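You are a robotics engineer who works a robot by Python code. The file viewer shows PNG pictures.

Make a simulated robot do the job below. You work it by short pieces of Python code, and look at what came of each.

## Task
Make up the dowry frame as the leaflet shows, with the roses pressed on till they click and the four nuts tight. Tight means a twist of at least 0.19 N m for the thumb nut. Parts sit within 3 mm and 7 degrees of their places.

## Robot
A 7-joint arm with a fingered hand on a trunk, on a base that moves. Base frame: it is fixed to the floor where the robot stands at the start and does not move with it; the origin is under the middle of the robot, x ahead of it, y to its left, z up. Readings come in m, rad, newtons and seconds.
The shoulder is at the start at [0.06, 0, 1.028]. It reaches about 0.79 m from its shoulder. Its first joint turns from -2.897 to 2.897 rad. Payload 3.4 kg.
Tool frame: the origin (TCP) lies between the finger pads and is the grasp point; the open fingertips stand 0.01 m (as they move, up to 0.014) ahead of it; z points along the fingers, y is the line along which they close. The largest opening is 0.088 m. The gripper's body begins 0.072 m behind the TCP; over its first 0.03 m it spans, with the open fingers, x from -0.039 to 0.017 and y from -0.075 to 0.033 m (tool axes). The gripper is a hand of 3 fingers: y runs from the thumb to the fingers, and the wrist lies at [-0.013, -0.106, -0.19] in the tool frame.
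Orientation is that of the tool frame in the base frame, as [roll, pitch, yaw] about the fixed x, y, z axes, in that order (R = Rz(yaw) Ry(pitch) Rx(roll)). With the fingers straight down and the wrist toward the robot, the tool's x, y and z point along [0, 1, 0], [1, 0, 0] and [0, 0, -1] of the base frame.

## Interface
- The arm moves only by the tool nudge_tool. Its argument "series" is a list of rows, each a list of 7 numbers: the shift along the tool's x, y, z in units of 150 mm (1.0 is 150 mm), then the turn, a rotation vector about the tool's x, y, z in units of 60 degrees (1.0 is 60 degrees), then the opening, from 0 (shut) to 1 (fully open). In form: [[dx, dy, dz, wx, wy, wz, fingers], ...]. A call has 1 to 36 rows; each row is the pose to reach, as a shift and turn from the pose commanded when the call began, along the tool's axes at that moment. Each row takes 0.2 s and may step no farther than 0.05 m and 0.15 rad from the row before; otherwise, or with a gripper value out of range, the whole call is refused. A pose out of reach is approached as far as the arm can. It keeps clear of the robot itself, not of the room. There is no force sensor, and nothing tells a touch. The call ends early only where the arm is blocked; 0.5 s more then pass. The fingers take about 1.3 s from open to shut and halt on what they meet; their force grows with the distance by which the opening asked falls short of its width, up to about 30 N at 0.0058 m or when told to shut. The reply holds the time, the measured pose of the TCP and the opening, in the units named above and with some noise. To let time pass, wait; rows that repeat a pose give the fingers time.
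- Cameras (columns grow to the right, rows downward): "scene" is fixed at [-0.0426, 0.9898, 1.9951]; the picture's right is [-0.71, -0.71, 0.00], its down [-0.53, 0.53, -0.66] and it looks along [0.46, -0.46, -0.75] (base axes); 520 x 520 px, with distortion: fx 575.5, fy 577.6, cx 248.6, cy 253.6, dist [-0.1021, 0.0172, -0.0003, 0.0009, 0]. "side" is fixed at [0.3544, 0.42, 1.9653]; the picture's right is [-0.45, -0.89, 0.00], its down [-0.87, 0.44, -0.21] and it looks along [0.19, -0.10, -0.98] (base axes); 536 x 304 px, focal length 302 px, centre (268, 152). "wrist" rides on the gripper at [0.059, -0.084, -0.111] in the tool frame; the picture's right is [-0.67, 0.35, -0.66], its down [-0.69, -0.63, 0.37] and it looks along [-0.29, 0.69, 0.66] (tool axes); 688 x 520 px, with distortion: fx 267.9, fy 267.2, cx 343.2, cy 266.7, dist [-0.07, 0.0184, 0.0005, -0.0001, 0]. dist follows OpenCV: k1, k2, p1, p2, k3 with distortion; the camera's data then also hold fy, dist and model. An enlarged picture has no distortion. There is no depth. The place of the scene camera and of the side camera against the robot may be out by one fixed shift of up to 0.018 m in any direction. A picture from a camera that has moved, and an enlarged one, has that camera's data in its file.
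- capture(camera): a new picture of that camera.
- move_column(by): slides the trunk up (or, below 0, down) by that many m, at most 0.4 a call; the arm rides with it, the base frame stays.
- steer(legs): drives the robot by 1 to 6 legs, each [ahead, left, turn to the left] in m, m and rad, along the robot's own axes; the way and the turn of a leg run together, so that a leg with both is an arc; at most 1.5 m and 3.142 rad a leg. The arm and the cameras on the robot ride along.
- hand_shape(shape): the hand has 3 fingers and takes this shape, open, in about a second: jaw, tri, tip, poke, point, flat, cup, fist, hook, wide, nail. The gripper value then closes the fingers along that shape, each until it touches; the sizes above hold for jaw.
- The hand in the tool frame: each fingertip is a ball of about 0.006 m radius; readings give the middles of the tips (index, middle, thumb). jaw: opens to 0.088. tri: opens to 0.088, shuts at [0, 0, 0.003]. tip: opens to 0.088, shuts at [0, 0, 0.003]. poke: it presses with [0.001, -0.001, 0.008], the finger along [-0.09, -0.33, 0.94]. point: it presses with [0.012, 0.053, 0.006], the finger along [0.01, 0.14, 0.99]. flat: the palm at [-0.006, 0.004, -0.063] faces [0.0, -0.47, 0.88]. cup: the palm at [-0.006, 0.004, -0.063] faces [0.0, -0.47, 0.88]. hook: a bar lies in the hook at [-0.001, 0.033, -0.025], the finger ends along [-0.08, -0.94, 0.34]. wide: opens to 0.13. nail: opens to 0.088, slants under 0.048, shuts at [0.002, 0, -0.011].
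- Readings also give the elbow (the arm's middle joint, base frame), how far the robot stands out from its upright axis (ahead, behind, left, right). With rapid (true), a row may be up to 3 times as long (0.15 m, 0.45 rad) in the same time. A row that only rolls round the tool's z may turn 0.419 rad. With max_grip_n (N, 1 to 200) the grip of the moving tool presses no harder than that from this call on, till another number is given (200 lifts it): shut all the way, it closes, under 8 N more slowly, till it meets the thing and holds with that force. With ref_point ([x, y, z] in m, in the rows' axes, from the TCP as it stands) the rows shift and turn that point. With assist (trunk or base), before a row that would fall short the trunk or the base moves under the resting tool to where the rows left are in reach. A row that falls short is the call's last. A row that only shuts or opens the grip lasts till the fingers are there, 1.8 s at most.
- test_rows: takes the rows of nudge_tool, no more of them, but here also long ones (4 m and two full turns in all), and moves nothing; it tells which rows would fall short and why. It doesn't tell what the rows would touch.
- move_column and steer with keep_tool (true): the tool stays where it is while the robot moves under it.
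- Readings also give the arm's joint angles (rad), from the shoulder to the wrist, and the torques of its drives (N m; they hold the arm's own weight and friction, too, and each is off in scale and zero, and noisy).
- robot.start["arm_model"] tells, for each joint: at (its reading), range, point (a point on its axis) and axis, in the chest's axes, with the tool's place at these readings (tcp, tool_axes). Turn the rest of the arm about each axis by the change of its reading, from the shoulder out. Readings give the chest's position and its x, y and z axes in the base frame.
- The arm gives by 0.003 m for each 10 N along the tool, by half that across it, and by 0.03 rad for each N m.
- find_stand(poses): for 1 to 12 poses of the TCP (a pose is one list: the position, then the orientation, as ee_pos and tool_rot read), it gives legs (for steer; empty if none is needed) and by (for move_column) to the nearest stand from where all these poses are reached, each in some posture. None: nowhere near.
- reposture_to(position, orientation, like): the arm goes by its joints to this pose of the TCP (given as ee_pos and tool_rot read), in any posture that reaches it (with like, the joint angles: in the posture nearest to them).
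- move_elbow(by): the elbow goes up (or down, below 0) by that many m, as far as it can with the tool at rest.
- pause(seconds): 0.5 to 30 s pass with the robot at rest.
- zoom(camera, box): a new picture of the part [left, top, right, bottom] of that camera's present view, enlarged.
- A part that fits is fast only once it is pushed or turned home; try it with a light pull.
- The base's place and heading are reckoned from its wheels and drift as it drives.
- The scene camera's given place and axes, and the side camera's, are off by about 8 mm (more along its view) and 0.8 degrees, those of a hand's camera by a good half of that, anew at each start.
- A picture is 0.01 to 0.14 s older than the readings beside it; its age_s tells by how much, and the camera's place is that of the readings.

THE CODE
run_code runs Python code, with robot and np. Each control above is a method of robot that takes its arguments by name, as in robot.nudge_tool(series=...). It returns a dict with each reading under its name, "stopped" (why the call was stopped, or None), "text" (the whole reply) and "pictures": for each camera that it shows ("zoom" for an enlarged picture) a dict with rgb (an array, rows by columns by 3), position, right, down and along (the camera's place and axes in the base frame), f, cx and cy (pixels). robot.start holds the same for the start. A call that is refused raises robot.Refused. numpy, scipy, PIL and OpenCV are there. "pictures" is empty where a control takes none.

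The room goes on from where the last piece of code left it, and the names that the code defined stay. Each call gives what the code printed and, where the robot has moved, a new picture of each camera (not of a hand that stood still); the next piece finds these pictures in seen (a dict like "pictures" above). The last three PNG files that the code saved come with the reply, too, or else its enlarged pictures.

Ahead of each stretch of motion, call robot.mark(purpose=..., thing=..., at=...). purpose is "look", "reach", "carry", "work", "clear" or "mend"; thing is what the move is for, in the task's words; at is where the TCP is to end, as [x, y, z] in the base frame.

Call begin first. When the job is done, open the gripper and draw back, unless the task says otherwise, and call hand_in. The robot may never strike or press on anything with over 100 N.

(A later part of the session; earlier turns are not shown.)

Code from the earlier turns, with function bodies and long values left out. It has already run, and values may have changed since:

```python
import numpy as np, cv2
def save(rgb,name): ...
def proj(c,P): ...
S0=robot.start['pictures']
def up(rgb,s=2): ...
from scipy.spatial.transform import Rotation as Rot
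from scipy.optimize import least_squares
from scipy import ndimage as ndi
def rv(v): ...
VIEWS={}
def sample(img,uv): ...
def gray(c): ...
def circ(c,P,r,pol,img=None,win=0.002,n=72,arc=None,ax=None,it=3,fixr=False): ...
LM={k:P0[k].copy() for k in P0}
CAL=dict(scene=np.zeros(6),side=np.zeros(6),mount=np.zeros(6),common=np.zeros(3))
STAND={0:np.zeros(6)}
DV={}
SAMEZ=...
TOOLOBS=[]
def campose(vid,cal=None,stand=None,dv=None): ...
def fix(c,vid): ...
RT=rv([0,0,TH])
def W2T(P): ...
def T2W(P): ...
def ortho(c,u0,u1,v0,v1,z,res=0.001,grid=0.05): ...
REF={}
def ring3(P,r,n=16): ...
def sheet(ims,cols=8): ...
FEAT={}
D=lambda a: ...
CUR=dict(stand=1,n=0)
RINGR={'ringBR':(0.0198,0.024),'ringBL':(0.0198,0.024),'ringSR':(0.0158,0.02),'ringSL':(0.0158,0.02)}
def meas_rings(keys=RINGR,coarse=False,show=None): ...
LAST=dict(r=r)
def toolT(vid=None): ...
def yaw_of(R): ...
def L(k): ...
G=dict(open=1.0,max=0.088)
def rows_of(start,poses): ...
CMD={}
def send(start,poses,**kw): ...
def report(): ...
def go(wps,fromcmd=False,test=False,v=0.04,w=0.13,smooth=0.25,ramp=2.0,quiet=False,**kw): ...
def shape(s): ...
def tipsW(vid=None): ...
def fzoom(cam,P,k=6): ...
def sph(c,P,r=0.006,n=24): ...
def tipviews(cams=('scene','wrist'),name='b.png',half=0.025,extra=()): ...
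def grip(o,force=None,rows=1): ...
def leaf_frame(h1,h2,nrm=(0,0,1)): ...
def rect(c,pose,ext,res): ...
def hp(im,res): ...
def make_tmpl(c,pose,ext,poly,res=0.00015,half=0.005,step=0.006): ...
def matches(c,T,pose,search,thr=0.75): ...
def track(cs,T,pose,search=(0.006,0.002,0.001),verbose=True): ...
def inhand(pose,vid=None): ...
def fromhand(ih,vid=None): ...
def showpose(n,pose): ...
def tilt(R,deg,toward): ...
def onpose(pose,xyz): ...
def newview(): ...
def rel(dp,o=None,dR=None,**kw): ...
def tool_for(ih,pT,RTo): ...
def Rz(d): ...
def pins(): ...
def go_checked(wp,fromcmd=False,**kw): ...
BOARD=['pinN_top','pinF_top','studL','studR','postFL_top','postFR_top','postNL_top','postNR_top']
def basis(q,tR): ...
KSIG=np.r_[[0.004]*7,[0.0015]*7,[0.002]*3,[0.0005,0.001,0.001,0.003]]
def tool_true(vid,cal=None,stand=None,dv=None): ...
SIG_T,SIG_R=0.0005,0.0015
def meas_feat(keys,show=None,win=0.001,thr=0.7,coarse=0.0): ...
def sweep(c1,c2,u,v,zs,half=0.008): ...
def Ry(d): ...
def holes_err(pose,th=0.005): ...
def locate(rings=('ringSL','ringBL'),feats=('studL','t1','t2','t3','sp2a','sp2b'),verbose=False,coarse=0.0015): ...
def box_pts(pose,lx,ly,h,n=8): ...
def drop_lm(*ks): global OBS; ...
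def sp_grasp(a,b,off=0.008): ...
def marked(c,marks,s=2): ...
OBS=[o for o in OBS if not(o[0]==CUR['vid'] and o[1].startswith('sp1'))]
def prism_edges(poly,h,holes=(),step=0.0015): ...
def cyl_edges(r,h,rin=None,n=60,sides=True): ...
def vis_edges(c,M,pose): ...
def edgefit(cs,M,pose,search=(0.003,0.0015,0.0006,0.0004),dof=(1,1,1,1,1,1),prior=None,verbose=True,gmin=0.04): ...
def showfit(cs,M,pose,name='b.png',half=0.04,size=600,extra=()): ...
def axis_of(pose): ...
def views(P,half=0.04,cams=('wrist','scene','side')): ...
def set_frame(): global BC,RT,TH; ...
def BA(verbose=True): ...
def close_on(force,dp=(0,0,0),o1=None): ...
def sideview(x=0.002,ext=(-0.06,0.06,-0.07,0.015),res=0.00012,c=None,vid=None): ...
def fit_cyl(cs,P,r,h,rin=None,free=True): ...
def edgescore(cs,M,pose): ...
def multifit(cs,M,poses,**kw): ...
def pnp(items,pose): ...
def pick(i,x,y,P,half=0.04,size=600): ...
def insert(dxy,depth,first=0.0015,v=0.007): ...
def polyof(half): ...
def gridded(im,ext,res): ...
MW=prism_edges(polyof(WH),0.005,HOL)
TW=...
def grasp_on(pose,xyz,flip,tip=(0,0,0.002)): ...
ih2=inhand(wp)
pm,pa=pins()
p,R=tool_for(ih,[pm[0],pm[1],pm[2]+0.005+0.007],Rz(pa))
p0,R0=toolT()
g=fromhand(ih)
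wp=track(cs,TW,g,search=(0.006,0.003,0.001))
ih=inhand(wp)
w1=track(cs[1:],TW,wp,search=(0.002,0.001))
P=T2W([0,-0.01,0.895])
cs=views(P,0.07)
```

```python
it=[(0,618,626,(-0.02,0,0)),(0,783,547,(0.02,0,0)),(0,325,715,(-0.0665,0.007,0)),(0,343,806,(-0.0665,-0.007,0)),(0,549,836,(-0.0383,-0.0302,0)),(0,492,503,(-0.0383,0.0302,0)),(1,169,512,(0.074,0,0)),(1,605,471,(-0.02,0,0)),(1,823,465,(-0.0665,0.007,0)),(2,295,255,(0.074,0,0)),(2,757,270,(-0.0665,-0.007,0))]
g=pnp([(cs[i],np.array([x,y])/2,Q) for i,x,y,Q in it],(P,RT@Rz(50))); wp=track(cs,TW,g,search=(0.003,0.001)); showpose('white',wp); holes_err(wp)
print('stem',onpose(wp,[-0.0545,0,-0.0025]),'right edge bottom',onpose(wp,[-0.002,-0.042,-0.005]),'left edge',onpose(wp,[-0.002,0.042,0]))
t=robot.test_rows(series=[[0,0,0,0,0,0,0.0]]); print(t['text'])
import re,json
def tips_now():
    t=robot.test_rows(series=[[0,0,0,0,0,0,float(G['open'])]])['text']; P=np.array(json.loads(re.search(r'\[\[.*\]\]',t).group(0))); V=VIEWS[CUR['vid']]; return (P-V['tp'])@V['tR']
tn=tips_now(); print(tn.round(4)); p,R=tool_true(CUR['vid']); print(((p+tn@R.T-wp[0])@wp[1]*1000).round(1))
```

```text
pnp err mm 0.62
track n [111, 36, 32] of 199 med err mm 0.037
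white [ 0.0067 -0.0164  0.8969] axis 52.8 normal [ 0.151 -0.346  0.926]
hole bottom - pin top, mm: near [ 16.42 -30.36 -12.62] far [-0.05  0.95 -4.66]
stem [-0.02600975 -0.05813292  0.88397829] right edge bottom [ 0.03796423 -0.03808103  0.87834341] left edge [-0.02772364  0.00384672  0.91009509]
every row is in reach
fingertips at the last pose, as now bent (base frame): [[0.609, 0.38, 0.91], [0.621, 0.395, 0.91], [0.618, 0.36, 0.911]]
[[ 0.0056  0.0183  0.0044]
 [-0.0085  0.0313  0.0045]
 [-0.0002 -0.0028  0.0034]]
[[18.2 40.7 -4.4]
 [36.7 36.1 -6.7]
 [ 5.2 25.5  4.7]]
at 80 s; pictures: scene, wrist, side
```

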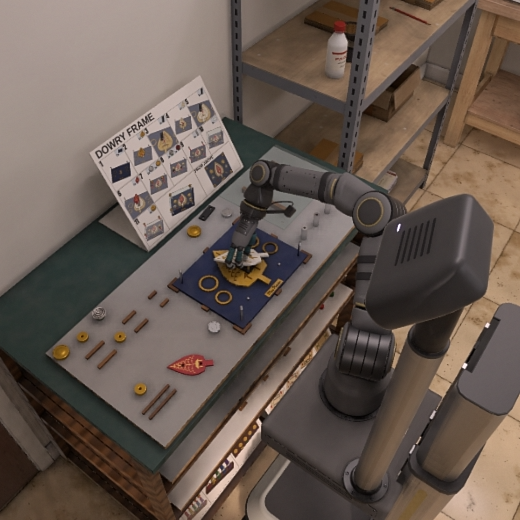

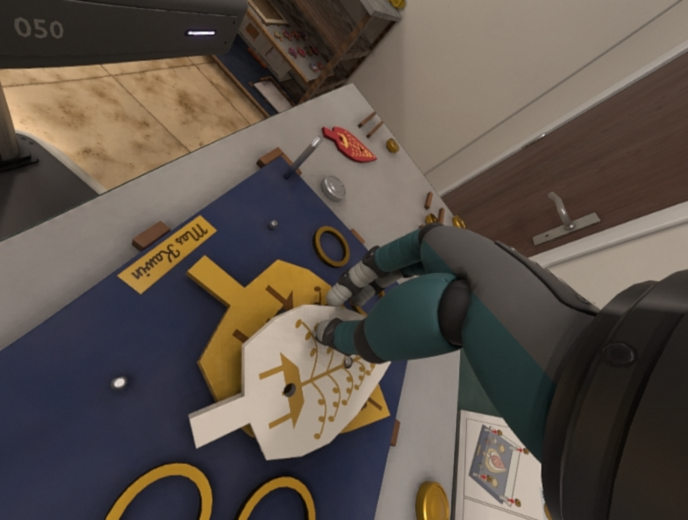

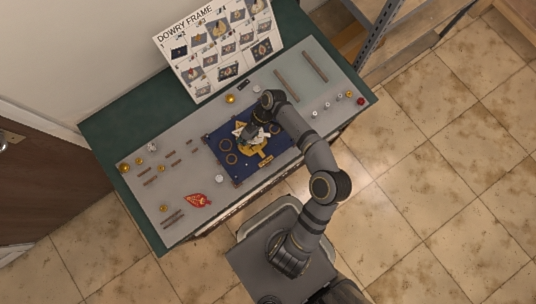

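```python
robot.mark(purpose='mend',thing='white leaf',at=list(map(float,wp[0]+wp[1]@[-0.0545,0,0])))
grip(0.5,25)
rel([0,0,0.04],v=0.02,quiet=True)
shape('jaw'); newview()
cs=views(wp[0],0.08); wp=track(cs,TW,wp); showpose('white',wp); holes_err(wp)
pg,Rg=grasp_on(wp,[-0.0545,0,-0.0028],False,(0,0,0.003)); print(pg,yaw_of(Rg),Rg[:,2])
```

```text
t 81.3 tool [-0.0101  0.0012  0.9138] yaw 89.5 z [ 0.006  0.002 -1.   ] | err mm [-2.1   0.22  0.94] mrad [-1.3  3.  -3.9] gap 0.0664 q [ 1.23  0.88  1.07  1.5  -0.12  1.33 -1.81] tips [[0.0054, 0.0384, 0.0025], [-0.0091, 0.0375, 0.004], [0.0005, -0.0383, 0.0033]]
jaw 0.0815 [[0.0049, 0.0478, 0.0029], [-0.0086, 0.0488, 0.0038], [-0.0003, -0.0497, 0.0018]]
track n [88, 82, 50] of 199 med err mm 0.079
white [ 0.0078 -0.0174  0.8961] axis 57.29 normal [ 0.166 -0.331  0.929]
hole bottom - pin top, mm: near [ 18.69 -32.29 -13.57] far [-0.31  0.74 -5.46]
[-0.02106403 -0.06242026  0.88540675] -28.88525075400646 [-0.16634078  0.33094005 -0.92887536]
at 85 s; pictures: scene, wrist, side, 618_zoom.png, 619_zoom.png, 620_zoom.png
```

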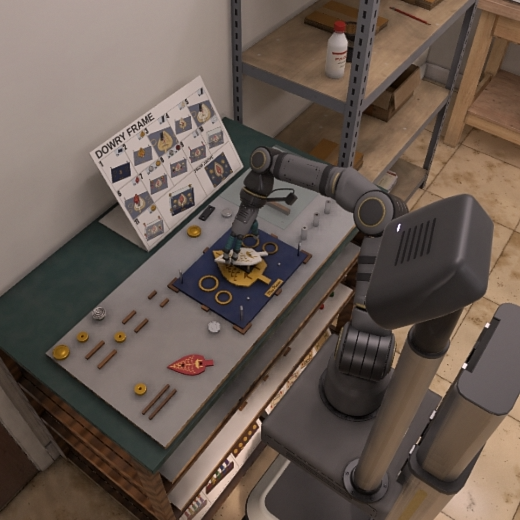

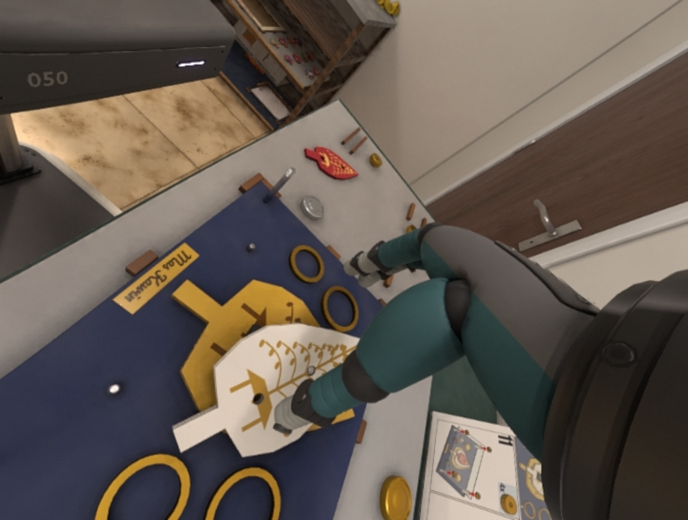

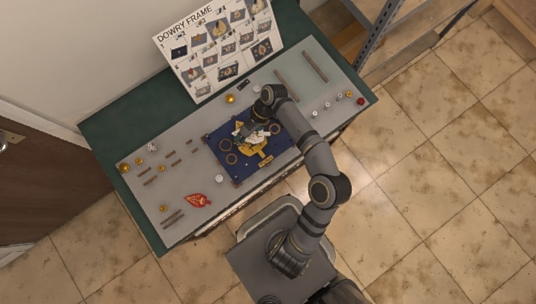

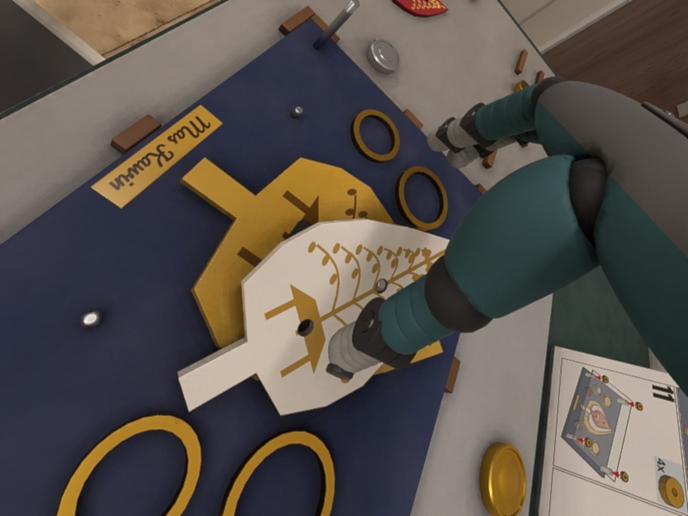

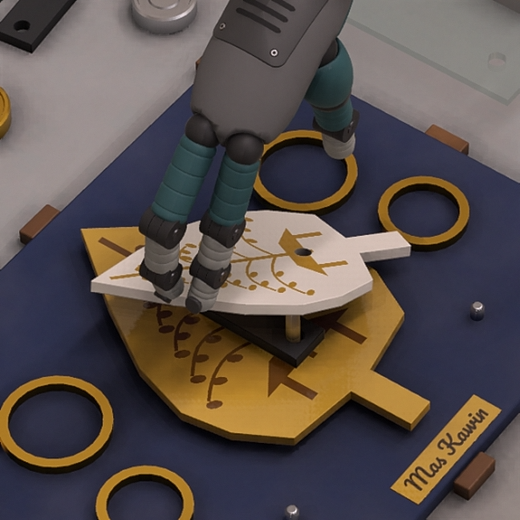

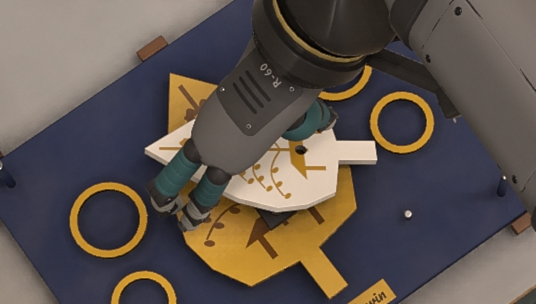

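```python
n=-Rg[:,2]
go_checked([(pg+0.06*n+[0,0.02,0.01],tilt(D(-10),12,115),0.33),(pg+0.02*n,Rg,0.33)],quiet=True,smooth=0.1)
locate(rings=RINGR,feats=['studL','studR','sp2a','sp2b','postFL_top','pinF_top'],coarse=0.004)
cs=views(wp[0],0.08); wp=track(cs,TW,wp); showpose('white',wp); holes_err(wp); print('tips in leaf frame',((tipsW()-wp[0])@wp[1]*1000).round(1))
```

```text
t 91.6 tool [-0.017  -0.0679  0.9053] yaw -28.81 z [-0.163  0.334 -0.929] | err mm [0.75 1.16 1.28] mrad [ 2.8 -3.7  0. ] gap 0.0267 q [1.1  0.36 0.58 1.89 0.01 0.62 0.  ] tips [[0.0042, 0.0199, 0.0031], [-0.0087, 0.0197, 0.003], [0.001, -0.022, 0.0027]]
track n [199, 198, 175] of 199 med err mm 0.086
white [ 0.0079 -0.0173  0.8964] axis 56.84 normal [ 0.156 -0.34   0.928]
hole bottom - pin top, mm: near [ 18.77 -31.98 -13.51] far [-0.06  0.8  -4.96]
tips in leaf frame [[-48.6 -19.9  18.4]
 [-61.5 -19.8  18.6]
 [-52.   22.   18.9]]
at 92 s; pictures: scene, wrist, side, a.png
```

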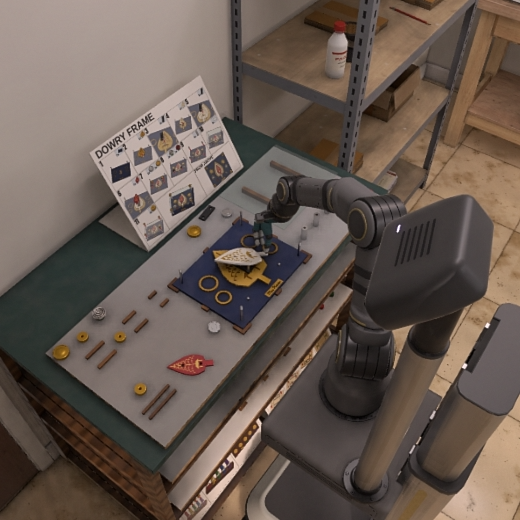

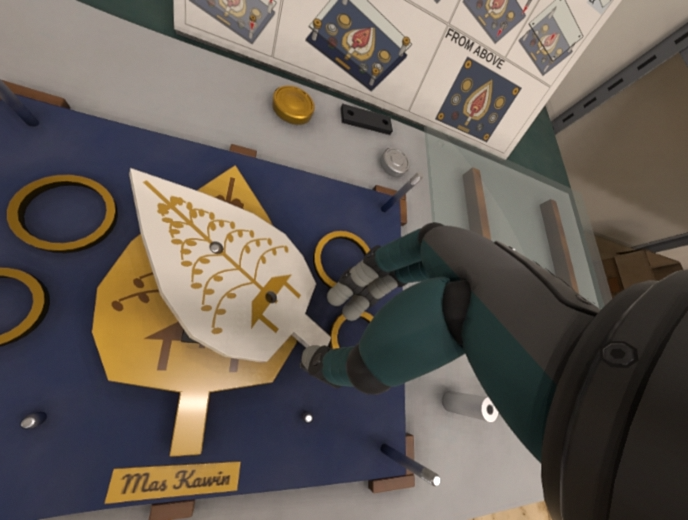

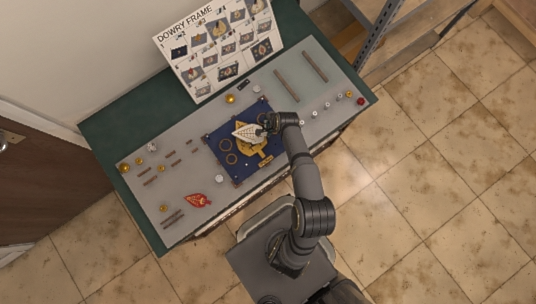

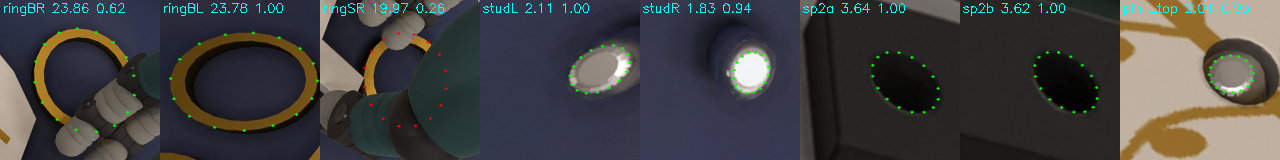

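```python
pg,Rg=grasp_on(wp,[-0.0545,0,-0.003],False,(0,-0.0012,0.003))
go([(pg+0.01*n,Rg,0.33),(pg,Rg,0.33)],v=0.01,quiet=True,smooth=0.05)
locate(rings=RINGR,feats=['studL','studR','sp2a','sp2b','pinF_top'],coarse=0.002)
cs=views(wp[0],0.08); wp=track(cs,TW,wp); tl=(tipsW()-wp[0])@wp[1]*1000; print('tips in leaf frame',tl.round(1))
if abs(tl[:,2].mean()+3)<1.2 and -51<tl[0,0]<-48:
    close_on(25); report(); cs=views(wp[0],0.08); wp=track(cs,TW,wp); showpose('white',wp); ih=inhand(wp); holes_err(wp); print('tips in leaf frame',((tipsW()-wp[0])@wp[1]*1000).round(1))
tipviews()
```

```text
t 93.0 tool [-0.02   -0.0611  0.8846] yaw -29.11 z [-0.156  0.341 -0.927] | err mm [0.26 1.35 0.03] mrad [2.  0.8 0.5] gap 0.0273 q [1.09 0.38 0.57 1.94 0.01 0.55 0.01] tips [[0.0042, 0.0199, 0.0031], [-0.0092, 0.0201, 0.0023], [0.001, -0.022, 0.0027]]
track n [199, 198, 172] of 199 med err mm 0.072
tips in leaf frame [[-49.1 -20.5  -3.6]
 [-62.5 -20.6  -2.9]
 [-52.1  21.4  -3.2]]
t 94.7 tool [-0.0193 -0.062   0.885 ] yaw -29.07 z [-0.159  0.34  -0.927] | err mm [0.96 0.4  0.38] mrad [1.1 2.8 1.8] gap 0.0014 q [1.09 0.39 0.56 1.94 0.   0.55 0.01] tips [[0.0049, 0.005, 0.0036], [-0.0096, 0.0049, 0.0015], [-0.001, -0.0031, -0.0005]]
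track n [184, 71, 174] of 199 med err mm 0.184
white [ 0.0102 -0.0171  0.8992] axis 64.77 normal [0.339 0.073 0.938]
hole bottom - pin top, mm: near [ 22.51 -35.18  -2.15] far [ -1.08   0.18 -10.75]
tips in leaf frame [[-42.8  -4.7 -28. ]
 [-56.7  -4.5 -32.4]
 [-49.9   3.3 -26.5]]
tips T [[-0.0131, -0.0591, 0.8811], [-0.0206, -0.0716, 0.88], [-0.0223, -0.0616, 0.8862]]
at 95 s; pictures: scene, wrist, side, a.png, b.png
```

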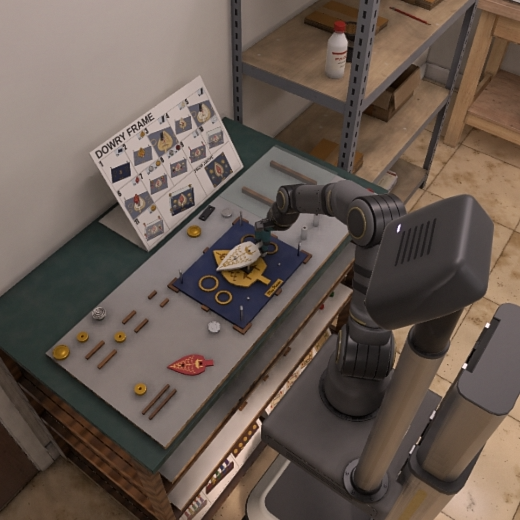

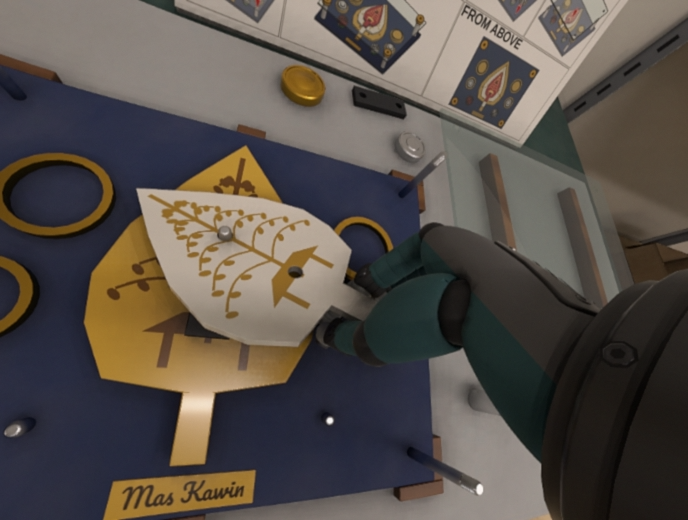

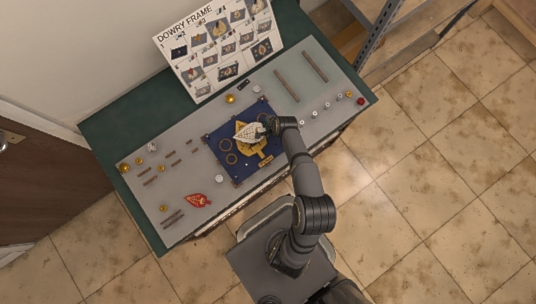

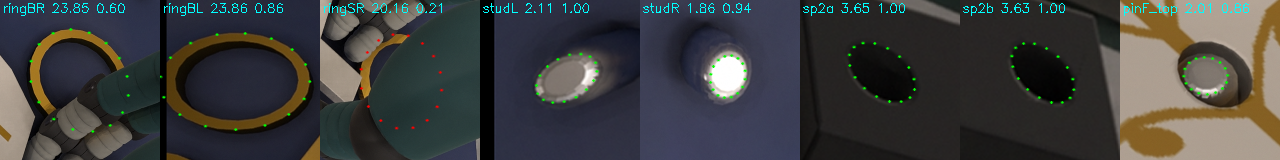

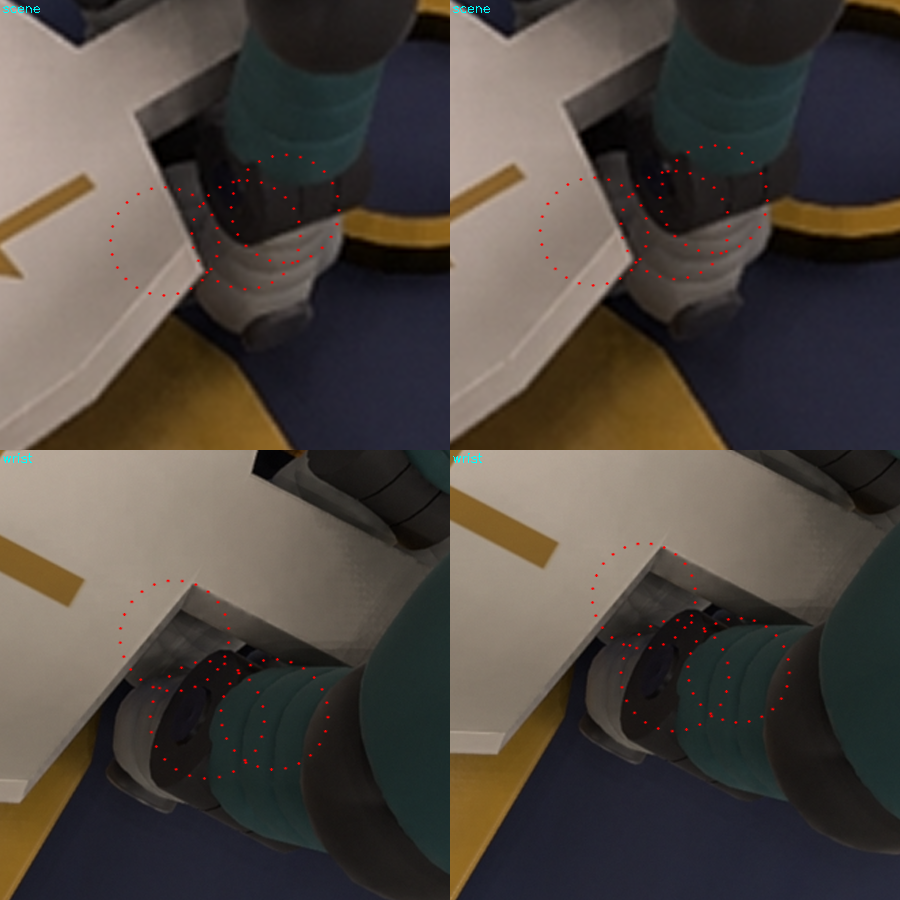

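```python
def about(pose,pt,Rm,dp=(0,0,0)): return np.array(pt)+Rm@(pose[0]-pt)+dp,Rm@pose[1]
print('stem in hand',inhand((wp[0]+wp[1]@[-0.0545,0,-0.0025],wp[1]))[0].round(4))
Rl=RT.T@wp[1]; roll=np.degrees(np.arcsin(Rl[2,1])); print('roll',roll,'pitch',np.degrees(np.arcsin(Rl[2,0])))
stem=onpose(wp,[-0.0545,0,-0.0025]); pf=L('pinF_top'); t0=toolT(); a0=axis_of(wp); wps=[]
for s in np.linspace(0,1,7)[1:]:
    q=about(t0,stem,rv(Rl[:,0]*np.radians(-roll*s*0.85)),(0,0,0.003*min(1,2*s))); q=about(q,pf,Rz(-(a0-14)*s)); wps.append((*q,None))
print([w[0].round(3) for w in wps],wps[-1][1].round(2))
go_checked(wps,v=0.012,w=0.1,smooth=0.05,quiet=True)
locate(rings=RINGR,feats=['studL','studR','sp2a','sp2b','pinF_top','t1','t2'],coarse=0.003)
g=fromhand(ih); cs=views(g[0],0.08); wp=track(cs,TW,g,search=(0.01,0.004,0.002,0.001)); showpose('white',wp); ih=inhand(wp); holes_err(wp); print('stem in hand',inhand((wp[0]+wp[1]@[-0.0545,0,-0.0025],wp[1]))[0].round(4)); showfit(cs,MW,wp,half=0.08)
```

```text
stem in hand [ 0.0054 -0.0009 -0.0242]
roll 15.61776448846711 pitch -12.635399954623388
[array([-0.027, -0.056,  0.886]), array([-0.034, -0.05 ,  0.887]), array([-0.041, -0.042,  0.887]), array([-0.046, -0.034,  0.887]), array([-0.05 , -0.025,  0.887]), array([-0.053, -0.016,  0.887])] [[ 0.95  0.23  0.2 ]
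 [ 0.2  -0.97  0.14]
 [ 0.23 -0.09 -0.97]]
  outlier w45 ringBR [ 0.54 -0.4 ]
  outlier w45 ringSR [ 0.27 -0.6 ]
t 97.9 tool [-0.0518 -0.0198  0.8864] yaw -77.01 z [ 0.205  0.14  -0.969] | err mm [ 0.75 -3.99 -0.59] mrad [ 2.  -1.2 -3.6] gap 0.0 q [ 0.44  0.05  0.21  2.37 -1.02  0.48  2.06] tips [[0.0032, -0.0008, 0.0029], [-0.0091, 0.0028, 0.0032], [-0.0031, 0.0028, 0.0]]
track n [39, 199] of 199 med err mm 0.048
white [-2.50e-03  4.00e-04  9.12e-01] axis 18.4 normal [ 0.345 -0.113  0.932]
hole bottom - pin top, mm: near [-0.03 -5.09 12.3 ] far [-4.09  7.01  0.49]
stem in hand [ 0.009  -0.0078 -0.038 ]
at 98 s; pictures: scene, wrist, side, a.png, b.png
```

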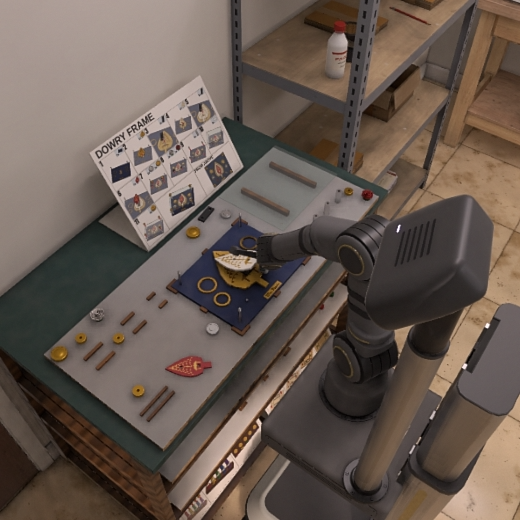

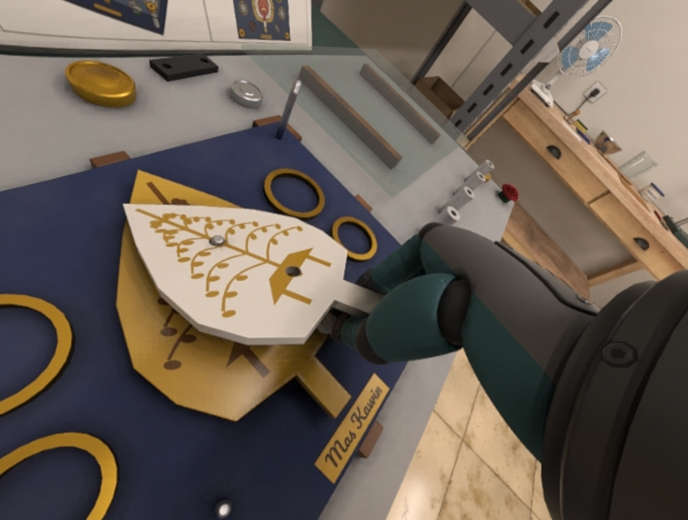

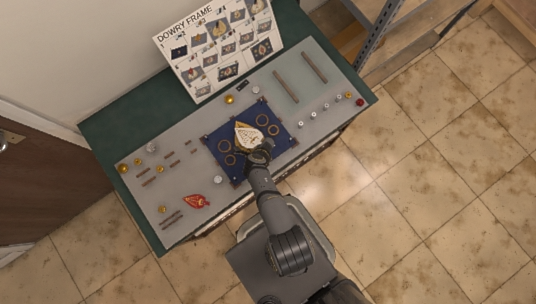

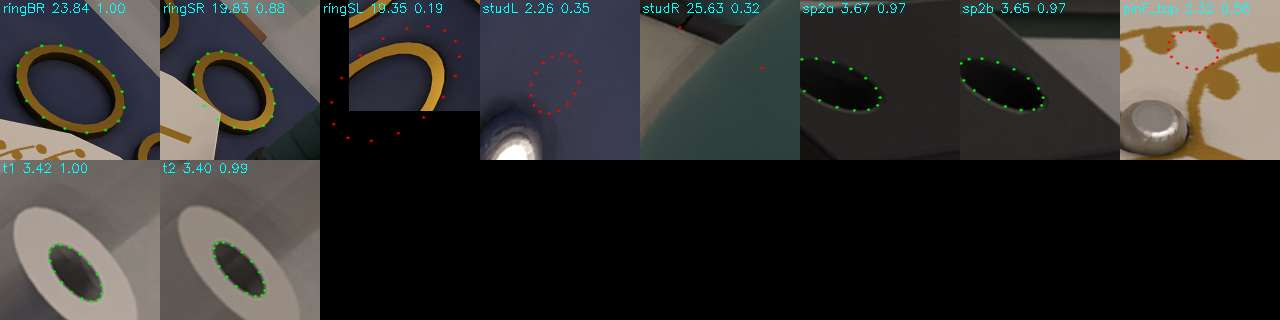

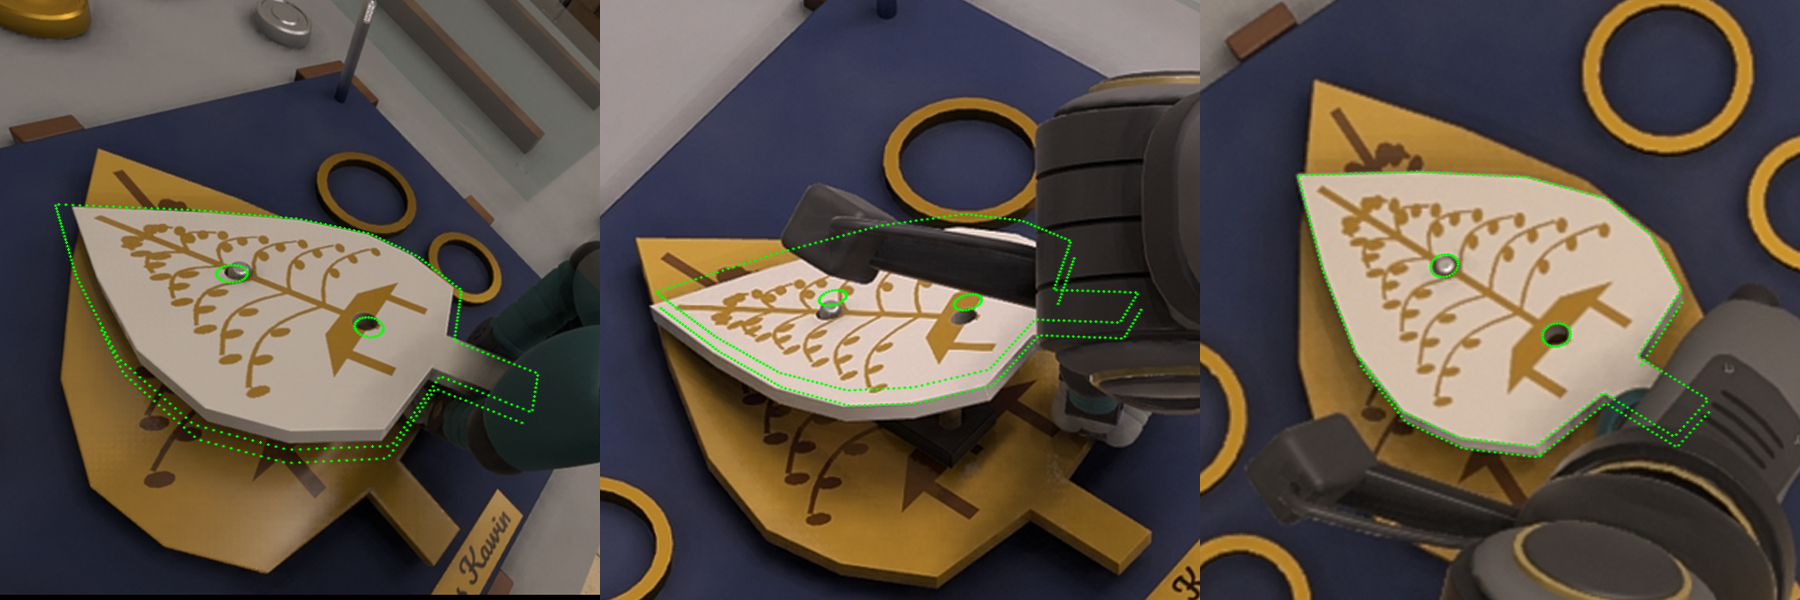

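```python
OBS=[o for o in OBS if o[0]!='w45']; DV.pop('w45',None); BA(False)
def shift_of(cam,k,half=0.03,z=None):
    P=L(k); z=P[2] if z is None else z; a=fix(REF[cam,k],cam); b=fzoom(cam,LM[k])
    A=hp(ortho(a,P[0]-half,P[0]+half,P[1]-half,P[1]+half,z,0.0002,0),0.0002)[60:-60,60:-60]; B=hp(ortho(b,P[0]-half,P[0]+half,P[1]-half,P[1]+half,z,0.0002,0),0.0002)
    M=cv2.matchTemplate(B,A,cv2.TM_CCOEFF_NORMED); i,j=np.unravel_index(M.argmax(),M.shape); return np.array([-(i-60)*0.2,-(j-60)*0.2,M.max()]).round(2)
for k in('nut1','nut3','rl_h1','silv2','ringBL','ringBR','silv1','sp2a','t1','t4','nut4','roseR','roseS'): print(k,L(k)[:2].round(2),shift_of('scene',k),shift_of('side',k))
a=robot.capture(camera='scene')['pictures']['scene']['rgb']; b=robot.capture(camera='side')['pictures']['side']['rgb']
def diffim(a,b): g=lambda x:x.astype(float).mean(2); return np.clip(np.stack([g(a),g(b),g(b)],-1)*1.3,0,255)
save(up(diffim(a,S0['scene']['rgb']).astype(np.uint8)),'a.png'); save(up(diffim(b,S0['side']['rgb']).astype(np.uint8)),'b.png')
print(LAST['r']['text'])
```

```text
nut1 [0.17 0.38] [0.6  4.8  0.98] [0.4  4.8  0.97]
nut3 [-0.02  0.4 ] [0.6  5.8  0.97] [0.6  5.6  0.97]
rl_h1 [-0.09  0.27] [0.2  6.   0.99] [0.2  6.   0.97]
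silv2 [-0.05  0.17] [0.   5.6  0.95] [0.   5.8  0.95]
ringBL [0.04 0.09] [-0.8   5.6   0.99] [-0.8   5.6   0.99]
ringBR [ 0.04 -0.09] [-1.    5.8   0.94] [-1.2   5.6   0.98]
silv1 [ 0.15 -0.14] [-0.8   5.    0.96] [-0.8   5.    0.94]
sp2a [ 0.2  -0.09] [-0.4   4.4   0.98] [-0.6   4.4   0.98]
t1 [-0.07 -0.19] [ 1.   -4.    0.16] [-0.8   5.4   0.99]
t4 [-0.07 -0.37] [-1.2   5.2   0.97] [-1.2   5.4   0.98]
nut4 [-0.07 -0.42] [-1.6   5.2   0.97] [-1.2   5.2   0.97]
roseR [-0.13 -0.43] [-1.2   5.2   0.97] [-1.2   5.4   0.97]
roseS [0.19 0.31] [0.2  4.6  0.98] [0.2  4.6  0.95]
t: 97.9
ee_pos: [0.579, 0.3385, 0.8848]
tool_rot: [-3.047, -0.234, 0.366]
finger_gap: 0.0
shape: jaw
fingertips: [[0.0032, -0.0008, 0.0029], [-0.0091, 0.0028, 0.0032], [-0.0031, 0.0028, 0.0]]
joint angles: [0.445, 0.049, 0.211, 2.372, -1.021, 0.48, 2.059]
joint torques: [1.11, -4.93, -0.13, -3.99, -0.05, 0.0, -0.1]
elbow: [0.2619, 0.409, 1.2872]
joints allow a turn about the tool's z of: [2.967, -0.349]
trunk travel left (down, up): [-0.501, 0.089]
robot x, y, heading: [0.1585, 0.4137, 0.155]
stands out: [0.427, 0.257, 0.271, 0.27]
chest position: [0.1558, 0.4114, 1.0278]
chest axes: [[0.988, 0.1542, 0.0005], [-0.1542, 0.988, -0.0004], [-0.0005, 0.0003, 1.0]]
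at 98 s; pictures: a.png, b.png
```

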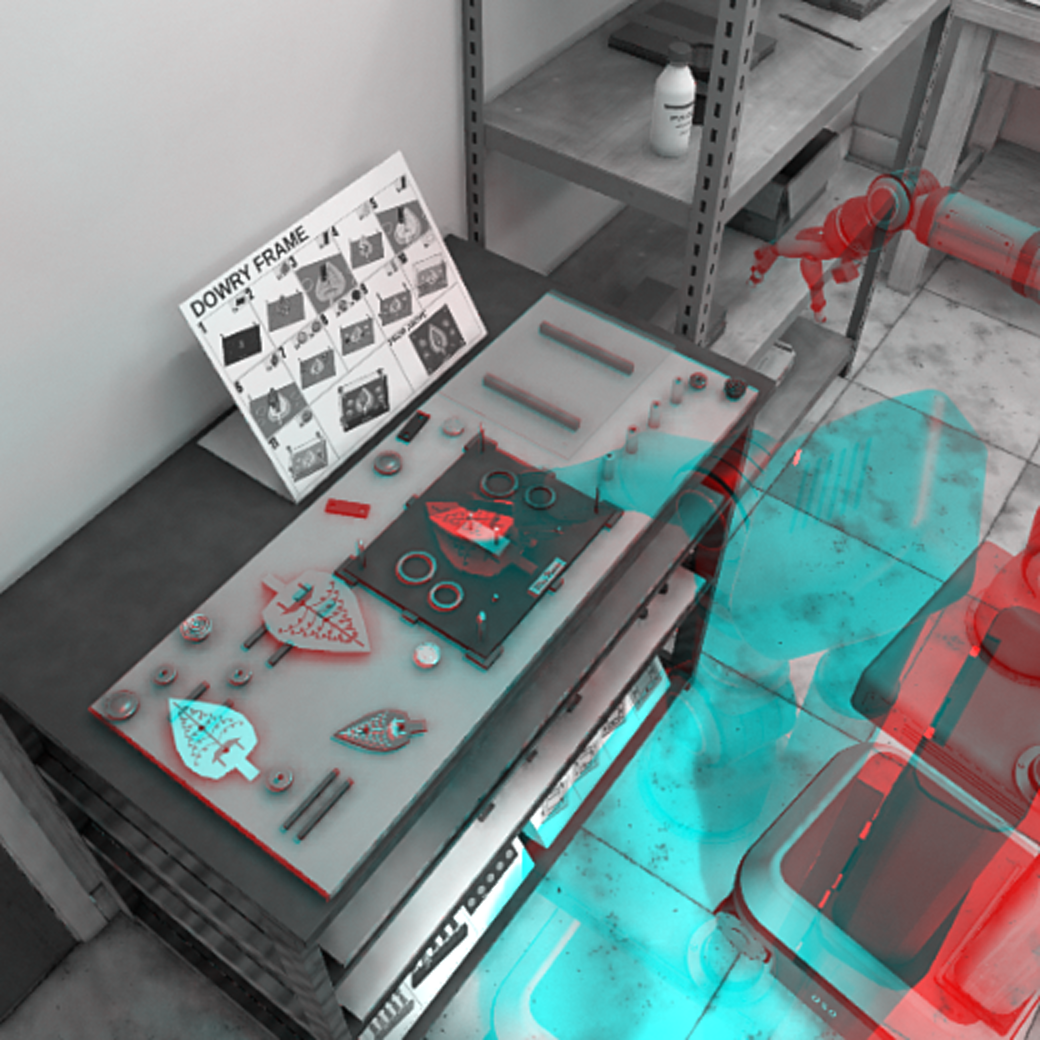

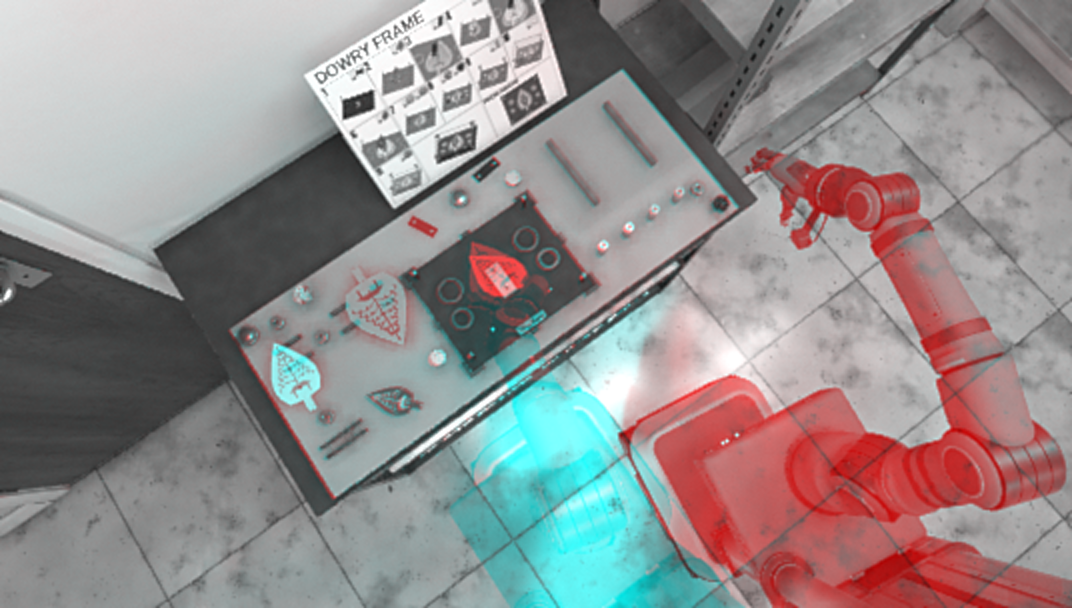

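```python
import inspect
LM0={k:v.copy() for k,v in LM.items()}; XF={k:np.zeros(3) for k in LM}
OBS=[tuple(o[:5])+(np.zeros(3),) for o in OBS]
def xf(x,P):
    x=np.asarray(x);P=np.asarray(P); c,s=np.cos(x[...,2]),np.sin(x[...,2]); a=P[...,0]-0.627;b=P[...,1]-0.358
    return np.stack([0.627+c*a-s*b+x[...,0],0.358+s*a+c*b+x[...,1],P[...,2]],-1)
def sync():
    for k in LM0: LM[k]=xf(XF[k],LM0[k])
    set_frame()
def addobs(view,name,c,u,v,sig=None):
    global OBS
    OBS=[o for o in OBS if not(o[0]==view and o[1]==name)]
    OBS.append((view,name,(u-c['cx'])/c['f'],(v-c['cy'])/c['f'],(sig or 0.8)/c['f'],XF[name].copy()))
def BA(verbose=True,full=False):
    cnt={}
    for o in OBS: cnt[o[1]]=cnt.get(o[1],0)+1
    names=sorted(n for n in cnt if cnt[n]>=2)
    obs=[o for o in OBS if cnt[o[1]]>=2]; wv=sorted({o[0] for o in obs if VIEWS[o[0]]['kind']=='wrist'}|{t[1] for t in TOOLOBS}); st=sorted(s for s in STAND if s!=0)
    x0=np.concatenate([CAL['scene'],CAL['side'],CAL['mount'],CAL['common'],CAL['kin']]+[STAND[s] for s in st]+[DV.get(v,np.zeros(6)) for v in wv]+[LM0[n] for n in names])
    ni={n:i for i,n in enumerate(names)}; vs=sorted({o[0] for o in obs}); vi={v:i for i,v in enumerate(vs)}
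    oi=np.array([ni[o[1]] for o in obs]); ov=np.array([vi[o[0]] for o in obs]); oxy=np.array([o[2:4] for o in obs]); osg=np.array([o[4] for o in obs]); oxf=np.array([o[5] for o in obs])
    i_dv=42+6*len(st); i_L=i_dv+6*len(wv)
    def unpack(x):
        cal=dict(scene=x[:6],side=x[6:12],mount=x[12:18],common=x[18:21],kin=x[21:42]); i=42; stand={0:np.zeros(6)}
        for s in st: stand[s]=x[i:i+6]; i+=6
        dv={}
        for v in wv: dv[v]=x[i:i+6]; i+=6
        return cal,stand,dv,x[i:].reshape(-1,3)
    def res_o(x):
        cal,stand,dv,L_=unpack(x); cp=[campose(v,cal,stand,dv) for v in vs]
        Pc=np.array([c[0] for c in cp]);Rc=np.array([c[1] for c in cp])
        q=np.einsum('nji,nj->ni',Rc[ov],xf(oxf,L_[oi])-Pc[ov]); return (q[:,:2]/q[:,2:]-oxy)/osg[:,None],q[:,2]*osg
    def res_t(x):
        cal,stand,dv,L_=unpack(x); r=[]
        for cam,v,pt,x_,y_,sg in TOOLOBS:
            p,R=tool_true(v,cal,stand,dv); pc,Rc_=campose(cam if cam!='wrist' else v,cal,stand,dv); q=Rc_.T@(p+R@pt-pc); r.append((q[:2]/q[2]-[x_,y_])/sg)
        return np.concatenate(r)
    sig=np.concatenate([[.006]*3,[.01]*3,[.006]*3,[.01]*3,[.003]*3,[.006]*3,[.009]*3,KSIG]+[[.03,.03,.0007,.001,.001,.03]]*len(st)+[[SIG_T]*3+[SIG_R]*3]*len(wv)+[[1e3]*3]*len(names))
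    n=len(x0); Z=[]
    for g in SAMEZ:
        id_=[i_L+3*ni[k]+2 for k in g if k in ni]
        for j in id_ if len(id_)>1 else []:
            row=np.zeros(n); row[id_]=-1/len(id_); row[j]+=1; Z.append(row/0.0002)
    Z=np.array(Z); x=x0.copy(); h=1e-6; wi={v:i for i,v in enumerate(wv)}; ar=np.arange(len(obs))
    isw=np.array([o[0] in wi for o in obs]); ow=np.array([wi.get(o[0],0) for o in obs])
    for it in range(8):
        e,sc=res_o(x); rt=res_t(x)
        if it==0 or (full and it<3):
            J=np.zeros((len(obs),2,n)); Jt=np.zeros((len(rt),n))
            for j in range(i_dv):
                y=x.copy();y[j]+=h; J[:,:,j]=(res_o(y)[0]-e)/h; Jt[:,j]=(res_t(y)-rt)/h
            for j in range(6):
                y=x.copy();y[i_dv+j:i_L:6]+=h; d=(res_o(y)[0]-e)/h; J[ar[isw],:,(i_dv+6*ow+j)[isw]]=d[isw]; dt=(res_t(y)-rt)/h
                for m,t in enumerate(TOOLOBS): Jt[2*m:2*m+2,i_dv+6*wi[t[1]]+j]=dt[2*m:2*m+2]
            for j in range(3):
                y=x.copy();y[i_L+j::3]+=h; J[ar,:,i_L+3*oi+j]=(res_o(y)[0]-e)/h
        m=np.linalg.norm(e,axis=1); w=1/np.sqrt(1+(m/np.where((it>1)|np.array([o[0]!=CUR['vid'] for o in obs]),2.5,10))**2)
        Jw=(J*w[:,None,None]).reshape(-1,n); ew=(e*w[:,None]).ravel()
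        H=Jw.T@Jw+Jt.T@Jt+Z.T@Z+np.diag(1/sig**2); gr=Jw.T@ew+Jt.T@rt+Z.T@(Z@x)+x/sig**2
        dx=-np.linalg.solve(H,gr); x=x+dx
        if it>2 and np.abs(dx).max()<2e-5: break
    cal,stand,dv,L_=unpack(x); CAL.update(cal);STAND.update(stand);DV.update(dv)
    for k in names: LM0[k]=L_[ni[k]].copy()
    sync(); e,sc=res_o(x)
    if verbose:
        print('chi2 obs',round(np.sum(np.minimum(e**2,9)),1),'prior',round(np.sum((x/sig)**2),1),'n',len(obs),'mount',(CAL['mount']*1000).round(1))
        v=CUR['vid']
        if v in dv: print('dv',(dv[v]*1000).round(2),'n',sum(o[0]==v for o in obs))
    for o,ee,s_ in zip(obs,e,sc):
        if np.linalg.norm(ee)>3 and (verbose or o[0]==CUR['vid']): print('  outlier',o[0],o[1],(ee*s_*1000).round(2))
    return names
BOARDLM=BOARD+list(RINGR); MATLM=[k for k in LM if k not in BOARDLM]
def refit(group,keys,guess=None,tol=0.00025):
    "shift of a group of landmarks, from round features in the two fixed cameras"
    x0=XF[keys[0]].copy() if guess is None else np.array(guess,float); A=[];B=[]
    for cam in('scene','side'):
        zb=None
        for k in keys:
            P=xf(x0,LM0[k]); z=fzoom(cam,P)
            if k in RINGR:
                R_=z['rgb'][...,0].astype(float); p,r,e,fr=circ(z,P,RINGR[k][1],1,R_,0.0015); ok=fr>0.6 and abs(r-RINGR[k][1])<0.0004
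            else:
                r0,pol=FEAT[k]; p,r,e,fr=circ(z,P,r0,pol,win=0.001); g=ndi.gaussian_filter(gray(z),0.7)
                ok=fr>0.8 and abs(r-r0)<0.0003 and np.median(pol*(np.log(sample(g,proj(z,ring3(p,r0-0.0006,24)))+5)-np.log(sample(g,proj(z,ring3(p,r0+0.0006,24)))+5)))>0.1
            if ok: A.append(LM0[k]);B.append(p)
    if len({tuple(a) for a in A})<2: print(group,'too few features',len(A)); return
    A=np.array(A);B=np.array(B); f=least_squares(lambda x:np.r_[(xf(x,A)-B)[:,:2].ravel(),(x[2]-x0[2])*0.01],x0,loss='cauchy',f_scale=0.00015,x_scale=[1e-3,1e-3,1e-2])
    d=np.abs(xf(f.x,A)-xf(XF[keys[0]],A)).max()
    if d>tol:
        print(group,'moved by',round(d*1000,2),'mm ->',(f.x*1000).round(2),'n',len(A),'res',np.abs(f.fun).max().round(5))
        pw,Rw=T2W(CMD['p']),RT@CMD['R']
        for k in (BOARDLM if group=='board' else MATLM): XF[k]=f.x.copy()
        sync(); CMD.update(p=W2T(pw),R=RT.T@Rw)
gd=RT@[-0.0009,0.0057,0]; refit('board',list(RINGR),[gd[0],gd[1],-0.001]); gd=RT@[-0.0003,0.0053,0]; refit('mat',['nut1','nut3','nut4','t2','t3','t4','sp2a','sp2b','rl_h1'],[gd[0],gd[1],-0.003])
def locate(rings=RINGR,feats=('studL','studR'),verbose=False,coarse=0.002,board=True):
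    if board: refit('board',list(RINGR))
    sh=[]; meas_rings(rings,show=sh); meas_feat(feats,sh,win=0.0006,coarse=coarse); BA(verbose); report()
    if sh: save(sheet(sh),'a.png')
locate(feats=['studL','studR','sp2a','sp2b','pinF_top','t1','t2'],verbose=True)
cs=views(wp[0],0.08); g=(wp[0]-[0,0,0.008],wp[1]); wp=track(cs,TW,g,search=(0.008,0.004,0.002,0.001)); showpose('white',wp); ih=inhand(wp); holes_err(wp); print('stem in hand',inhand((wp[0]+wp[1]@[-0.0545,0,-0.0025],wp[1]))[0].round(4)); showfit(cs,MW,wp,half=0.08)
```

```text
board moved by 5.64 mm -> [-1.81  5.55 -2.47] n 7 res 0.00012
mat moved by 5.29 mm -> [-1.21  5.   -2.2 ] n 16 res 0.00079
chi2 obs 75.7 prior 95.9 n 222 mount [ 2.1  3.6 -2.1 -2.8 -0.8 -2.5]
dv [ 0.66 -0.43 -0.12  0.4   0.88  0.15] n 8
  outlier w37 ringSL [ 0.1  -0.35]
t 97.9 tool [-0.0517 -0.0214  0.8867] yaw -76.75 z [ 0.206  0.142 -0.968] | err mm [-0.17  0.29 -0.29] mrad [ 2.9 -3.  -1.7] gap 0.0 q [ 0.44  0.05  0.21  2.37 -1.02  0.48  2.06] tips [[0.0032, -0.0008, 0.0029], [-0.0091, 0.0028, 0.0032], [-0.0031, 0.0028, 0.0]]
track n [198, 138, 199] of 199 med err mm 0.045
white [ 6.000e-04 -6.100e-03  9.035e-01] axis 18.52 normal [ 0.338 -0.106  0.935]
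hole bottom - pin top, mm: near [  3.12 -11.74   3.59] far [-0.87  0.45 -7.97]
stem in hand [ 0.0088 -0.0014 -0.0291]
at 98 s; pictures: a.png, b.png
```

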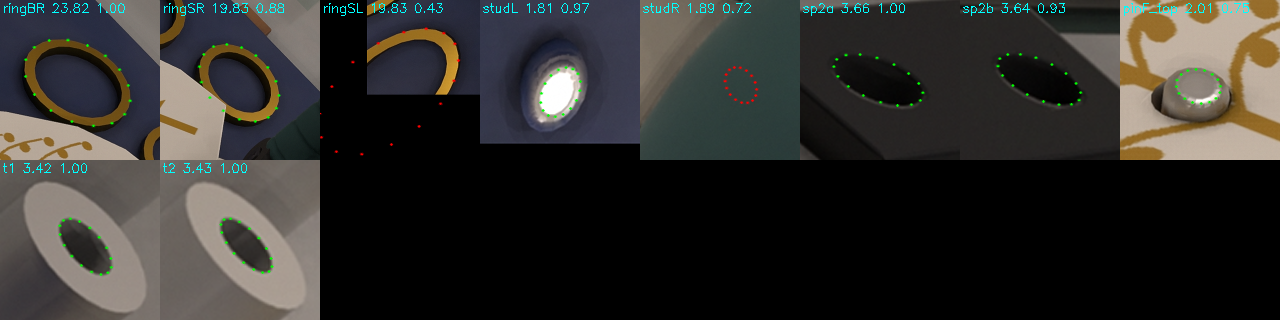

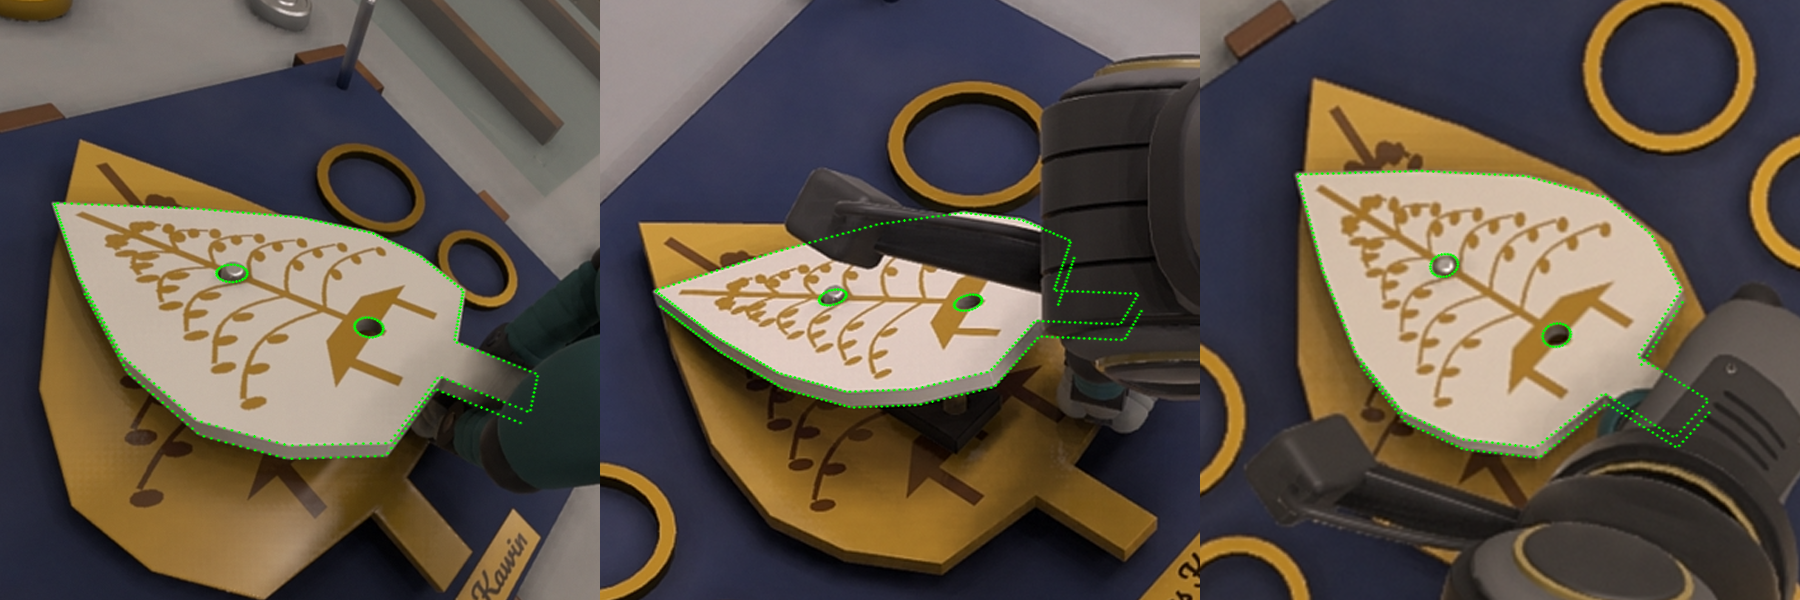

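```python
grip(0.09,8)
cs=views(wp[0],0.08); wp=track(cs,TW,wp,search=(0.008,0.004,0.002,0.001)); showpose('white',wp); holes_err(wp); print('stem in hand',inhand((wp[0]+wp[1]@[-0.0545,0,-0.0025],wp[1]))[0].round(4)); showfit(cs,MW,wp,half=0.08); refit('board',list(RINGR))
```

```text
t 99.5 tool [-0.0527 -0.021   0.8873] yaw -76.73 z [ 0.206  0.141 -0.968] | err mm [-1.09  0.75  0.24] mrad [ 2.2 -3.3 -1.4] gap 0.0086 q [ 0.44  0.05  0.21  2.37 -1.02  0.48  2.05] tips [[0.0039, 0.0102, 0.0032], [-0.0089, 0.0098, 0.0028], [0.0002, -0.0107, 0.0025]]
track n [167, 154, 199] of 199 med err mm 0.084
white [ 3.000e-04 -6.800e-03  8.989e-01] axis 19.12 normal [ 0.271 -0.183  0.945]
hole bottom - pin top, mm: near [  2.84 -12.32  -2.8 ] far [ -0.42   0.55 -10.79]
stem in hand [ 0.006   0.0013 -0.0197]
at 100 s; pictures: scene, wrist, side, b.png
```

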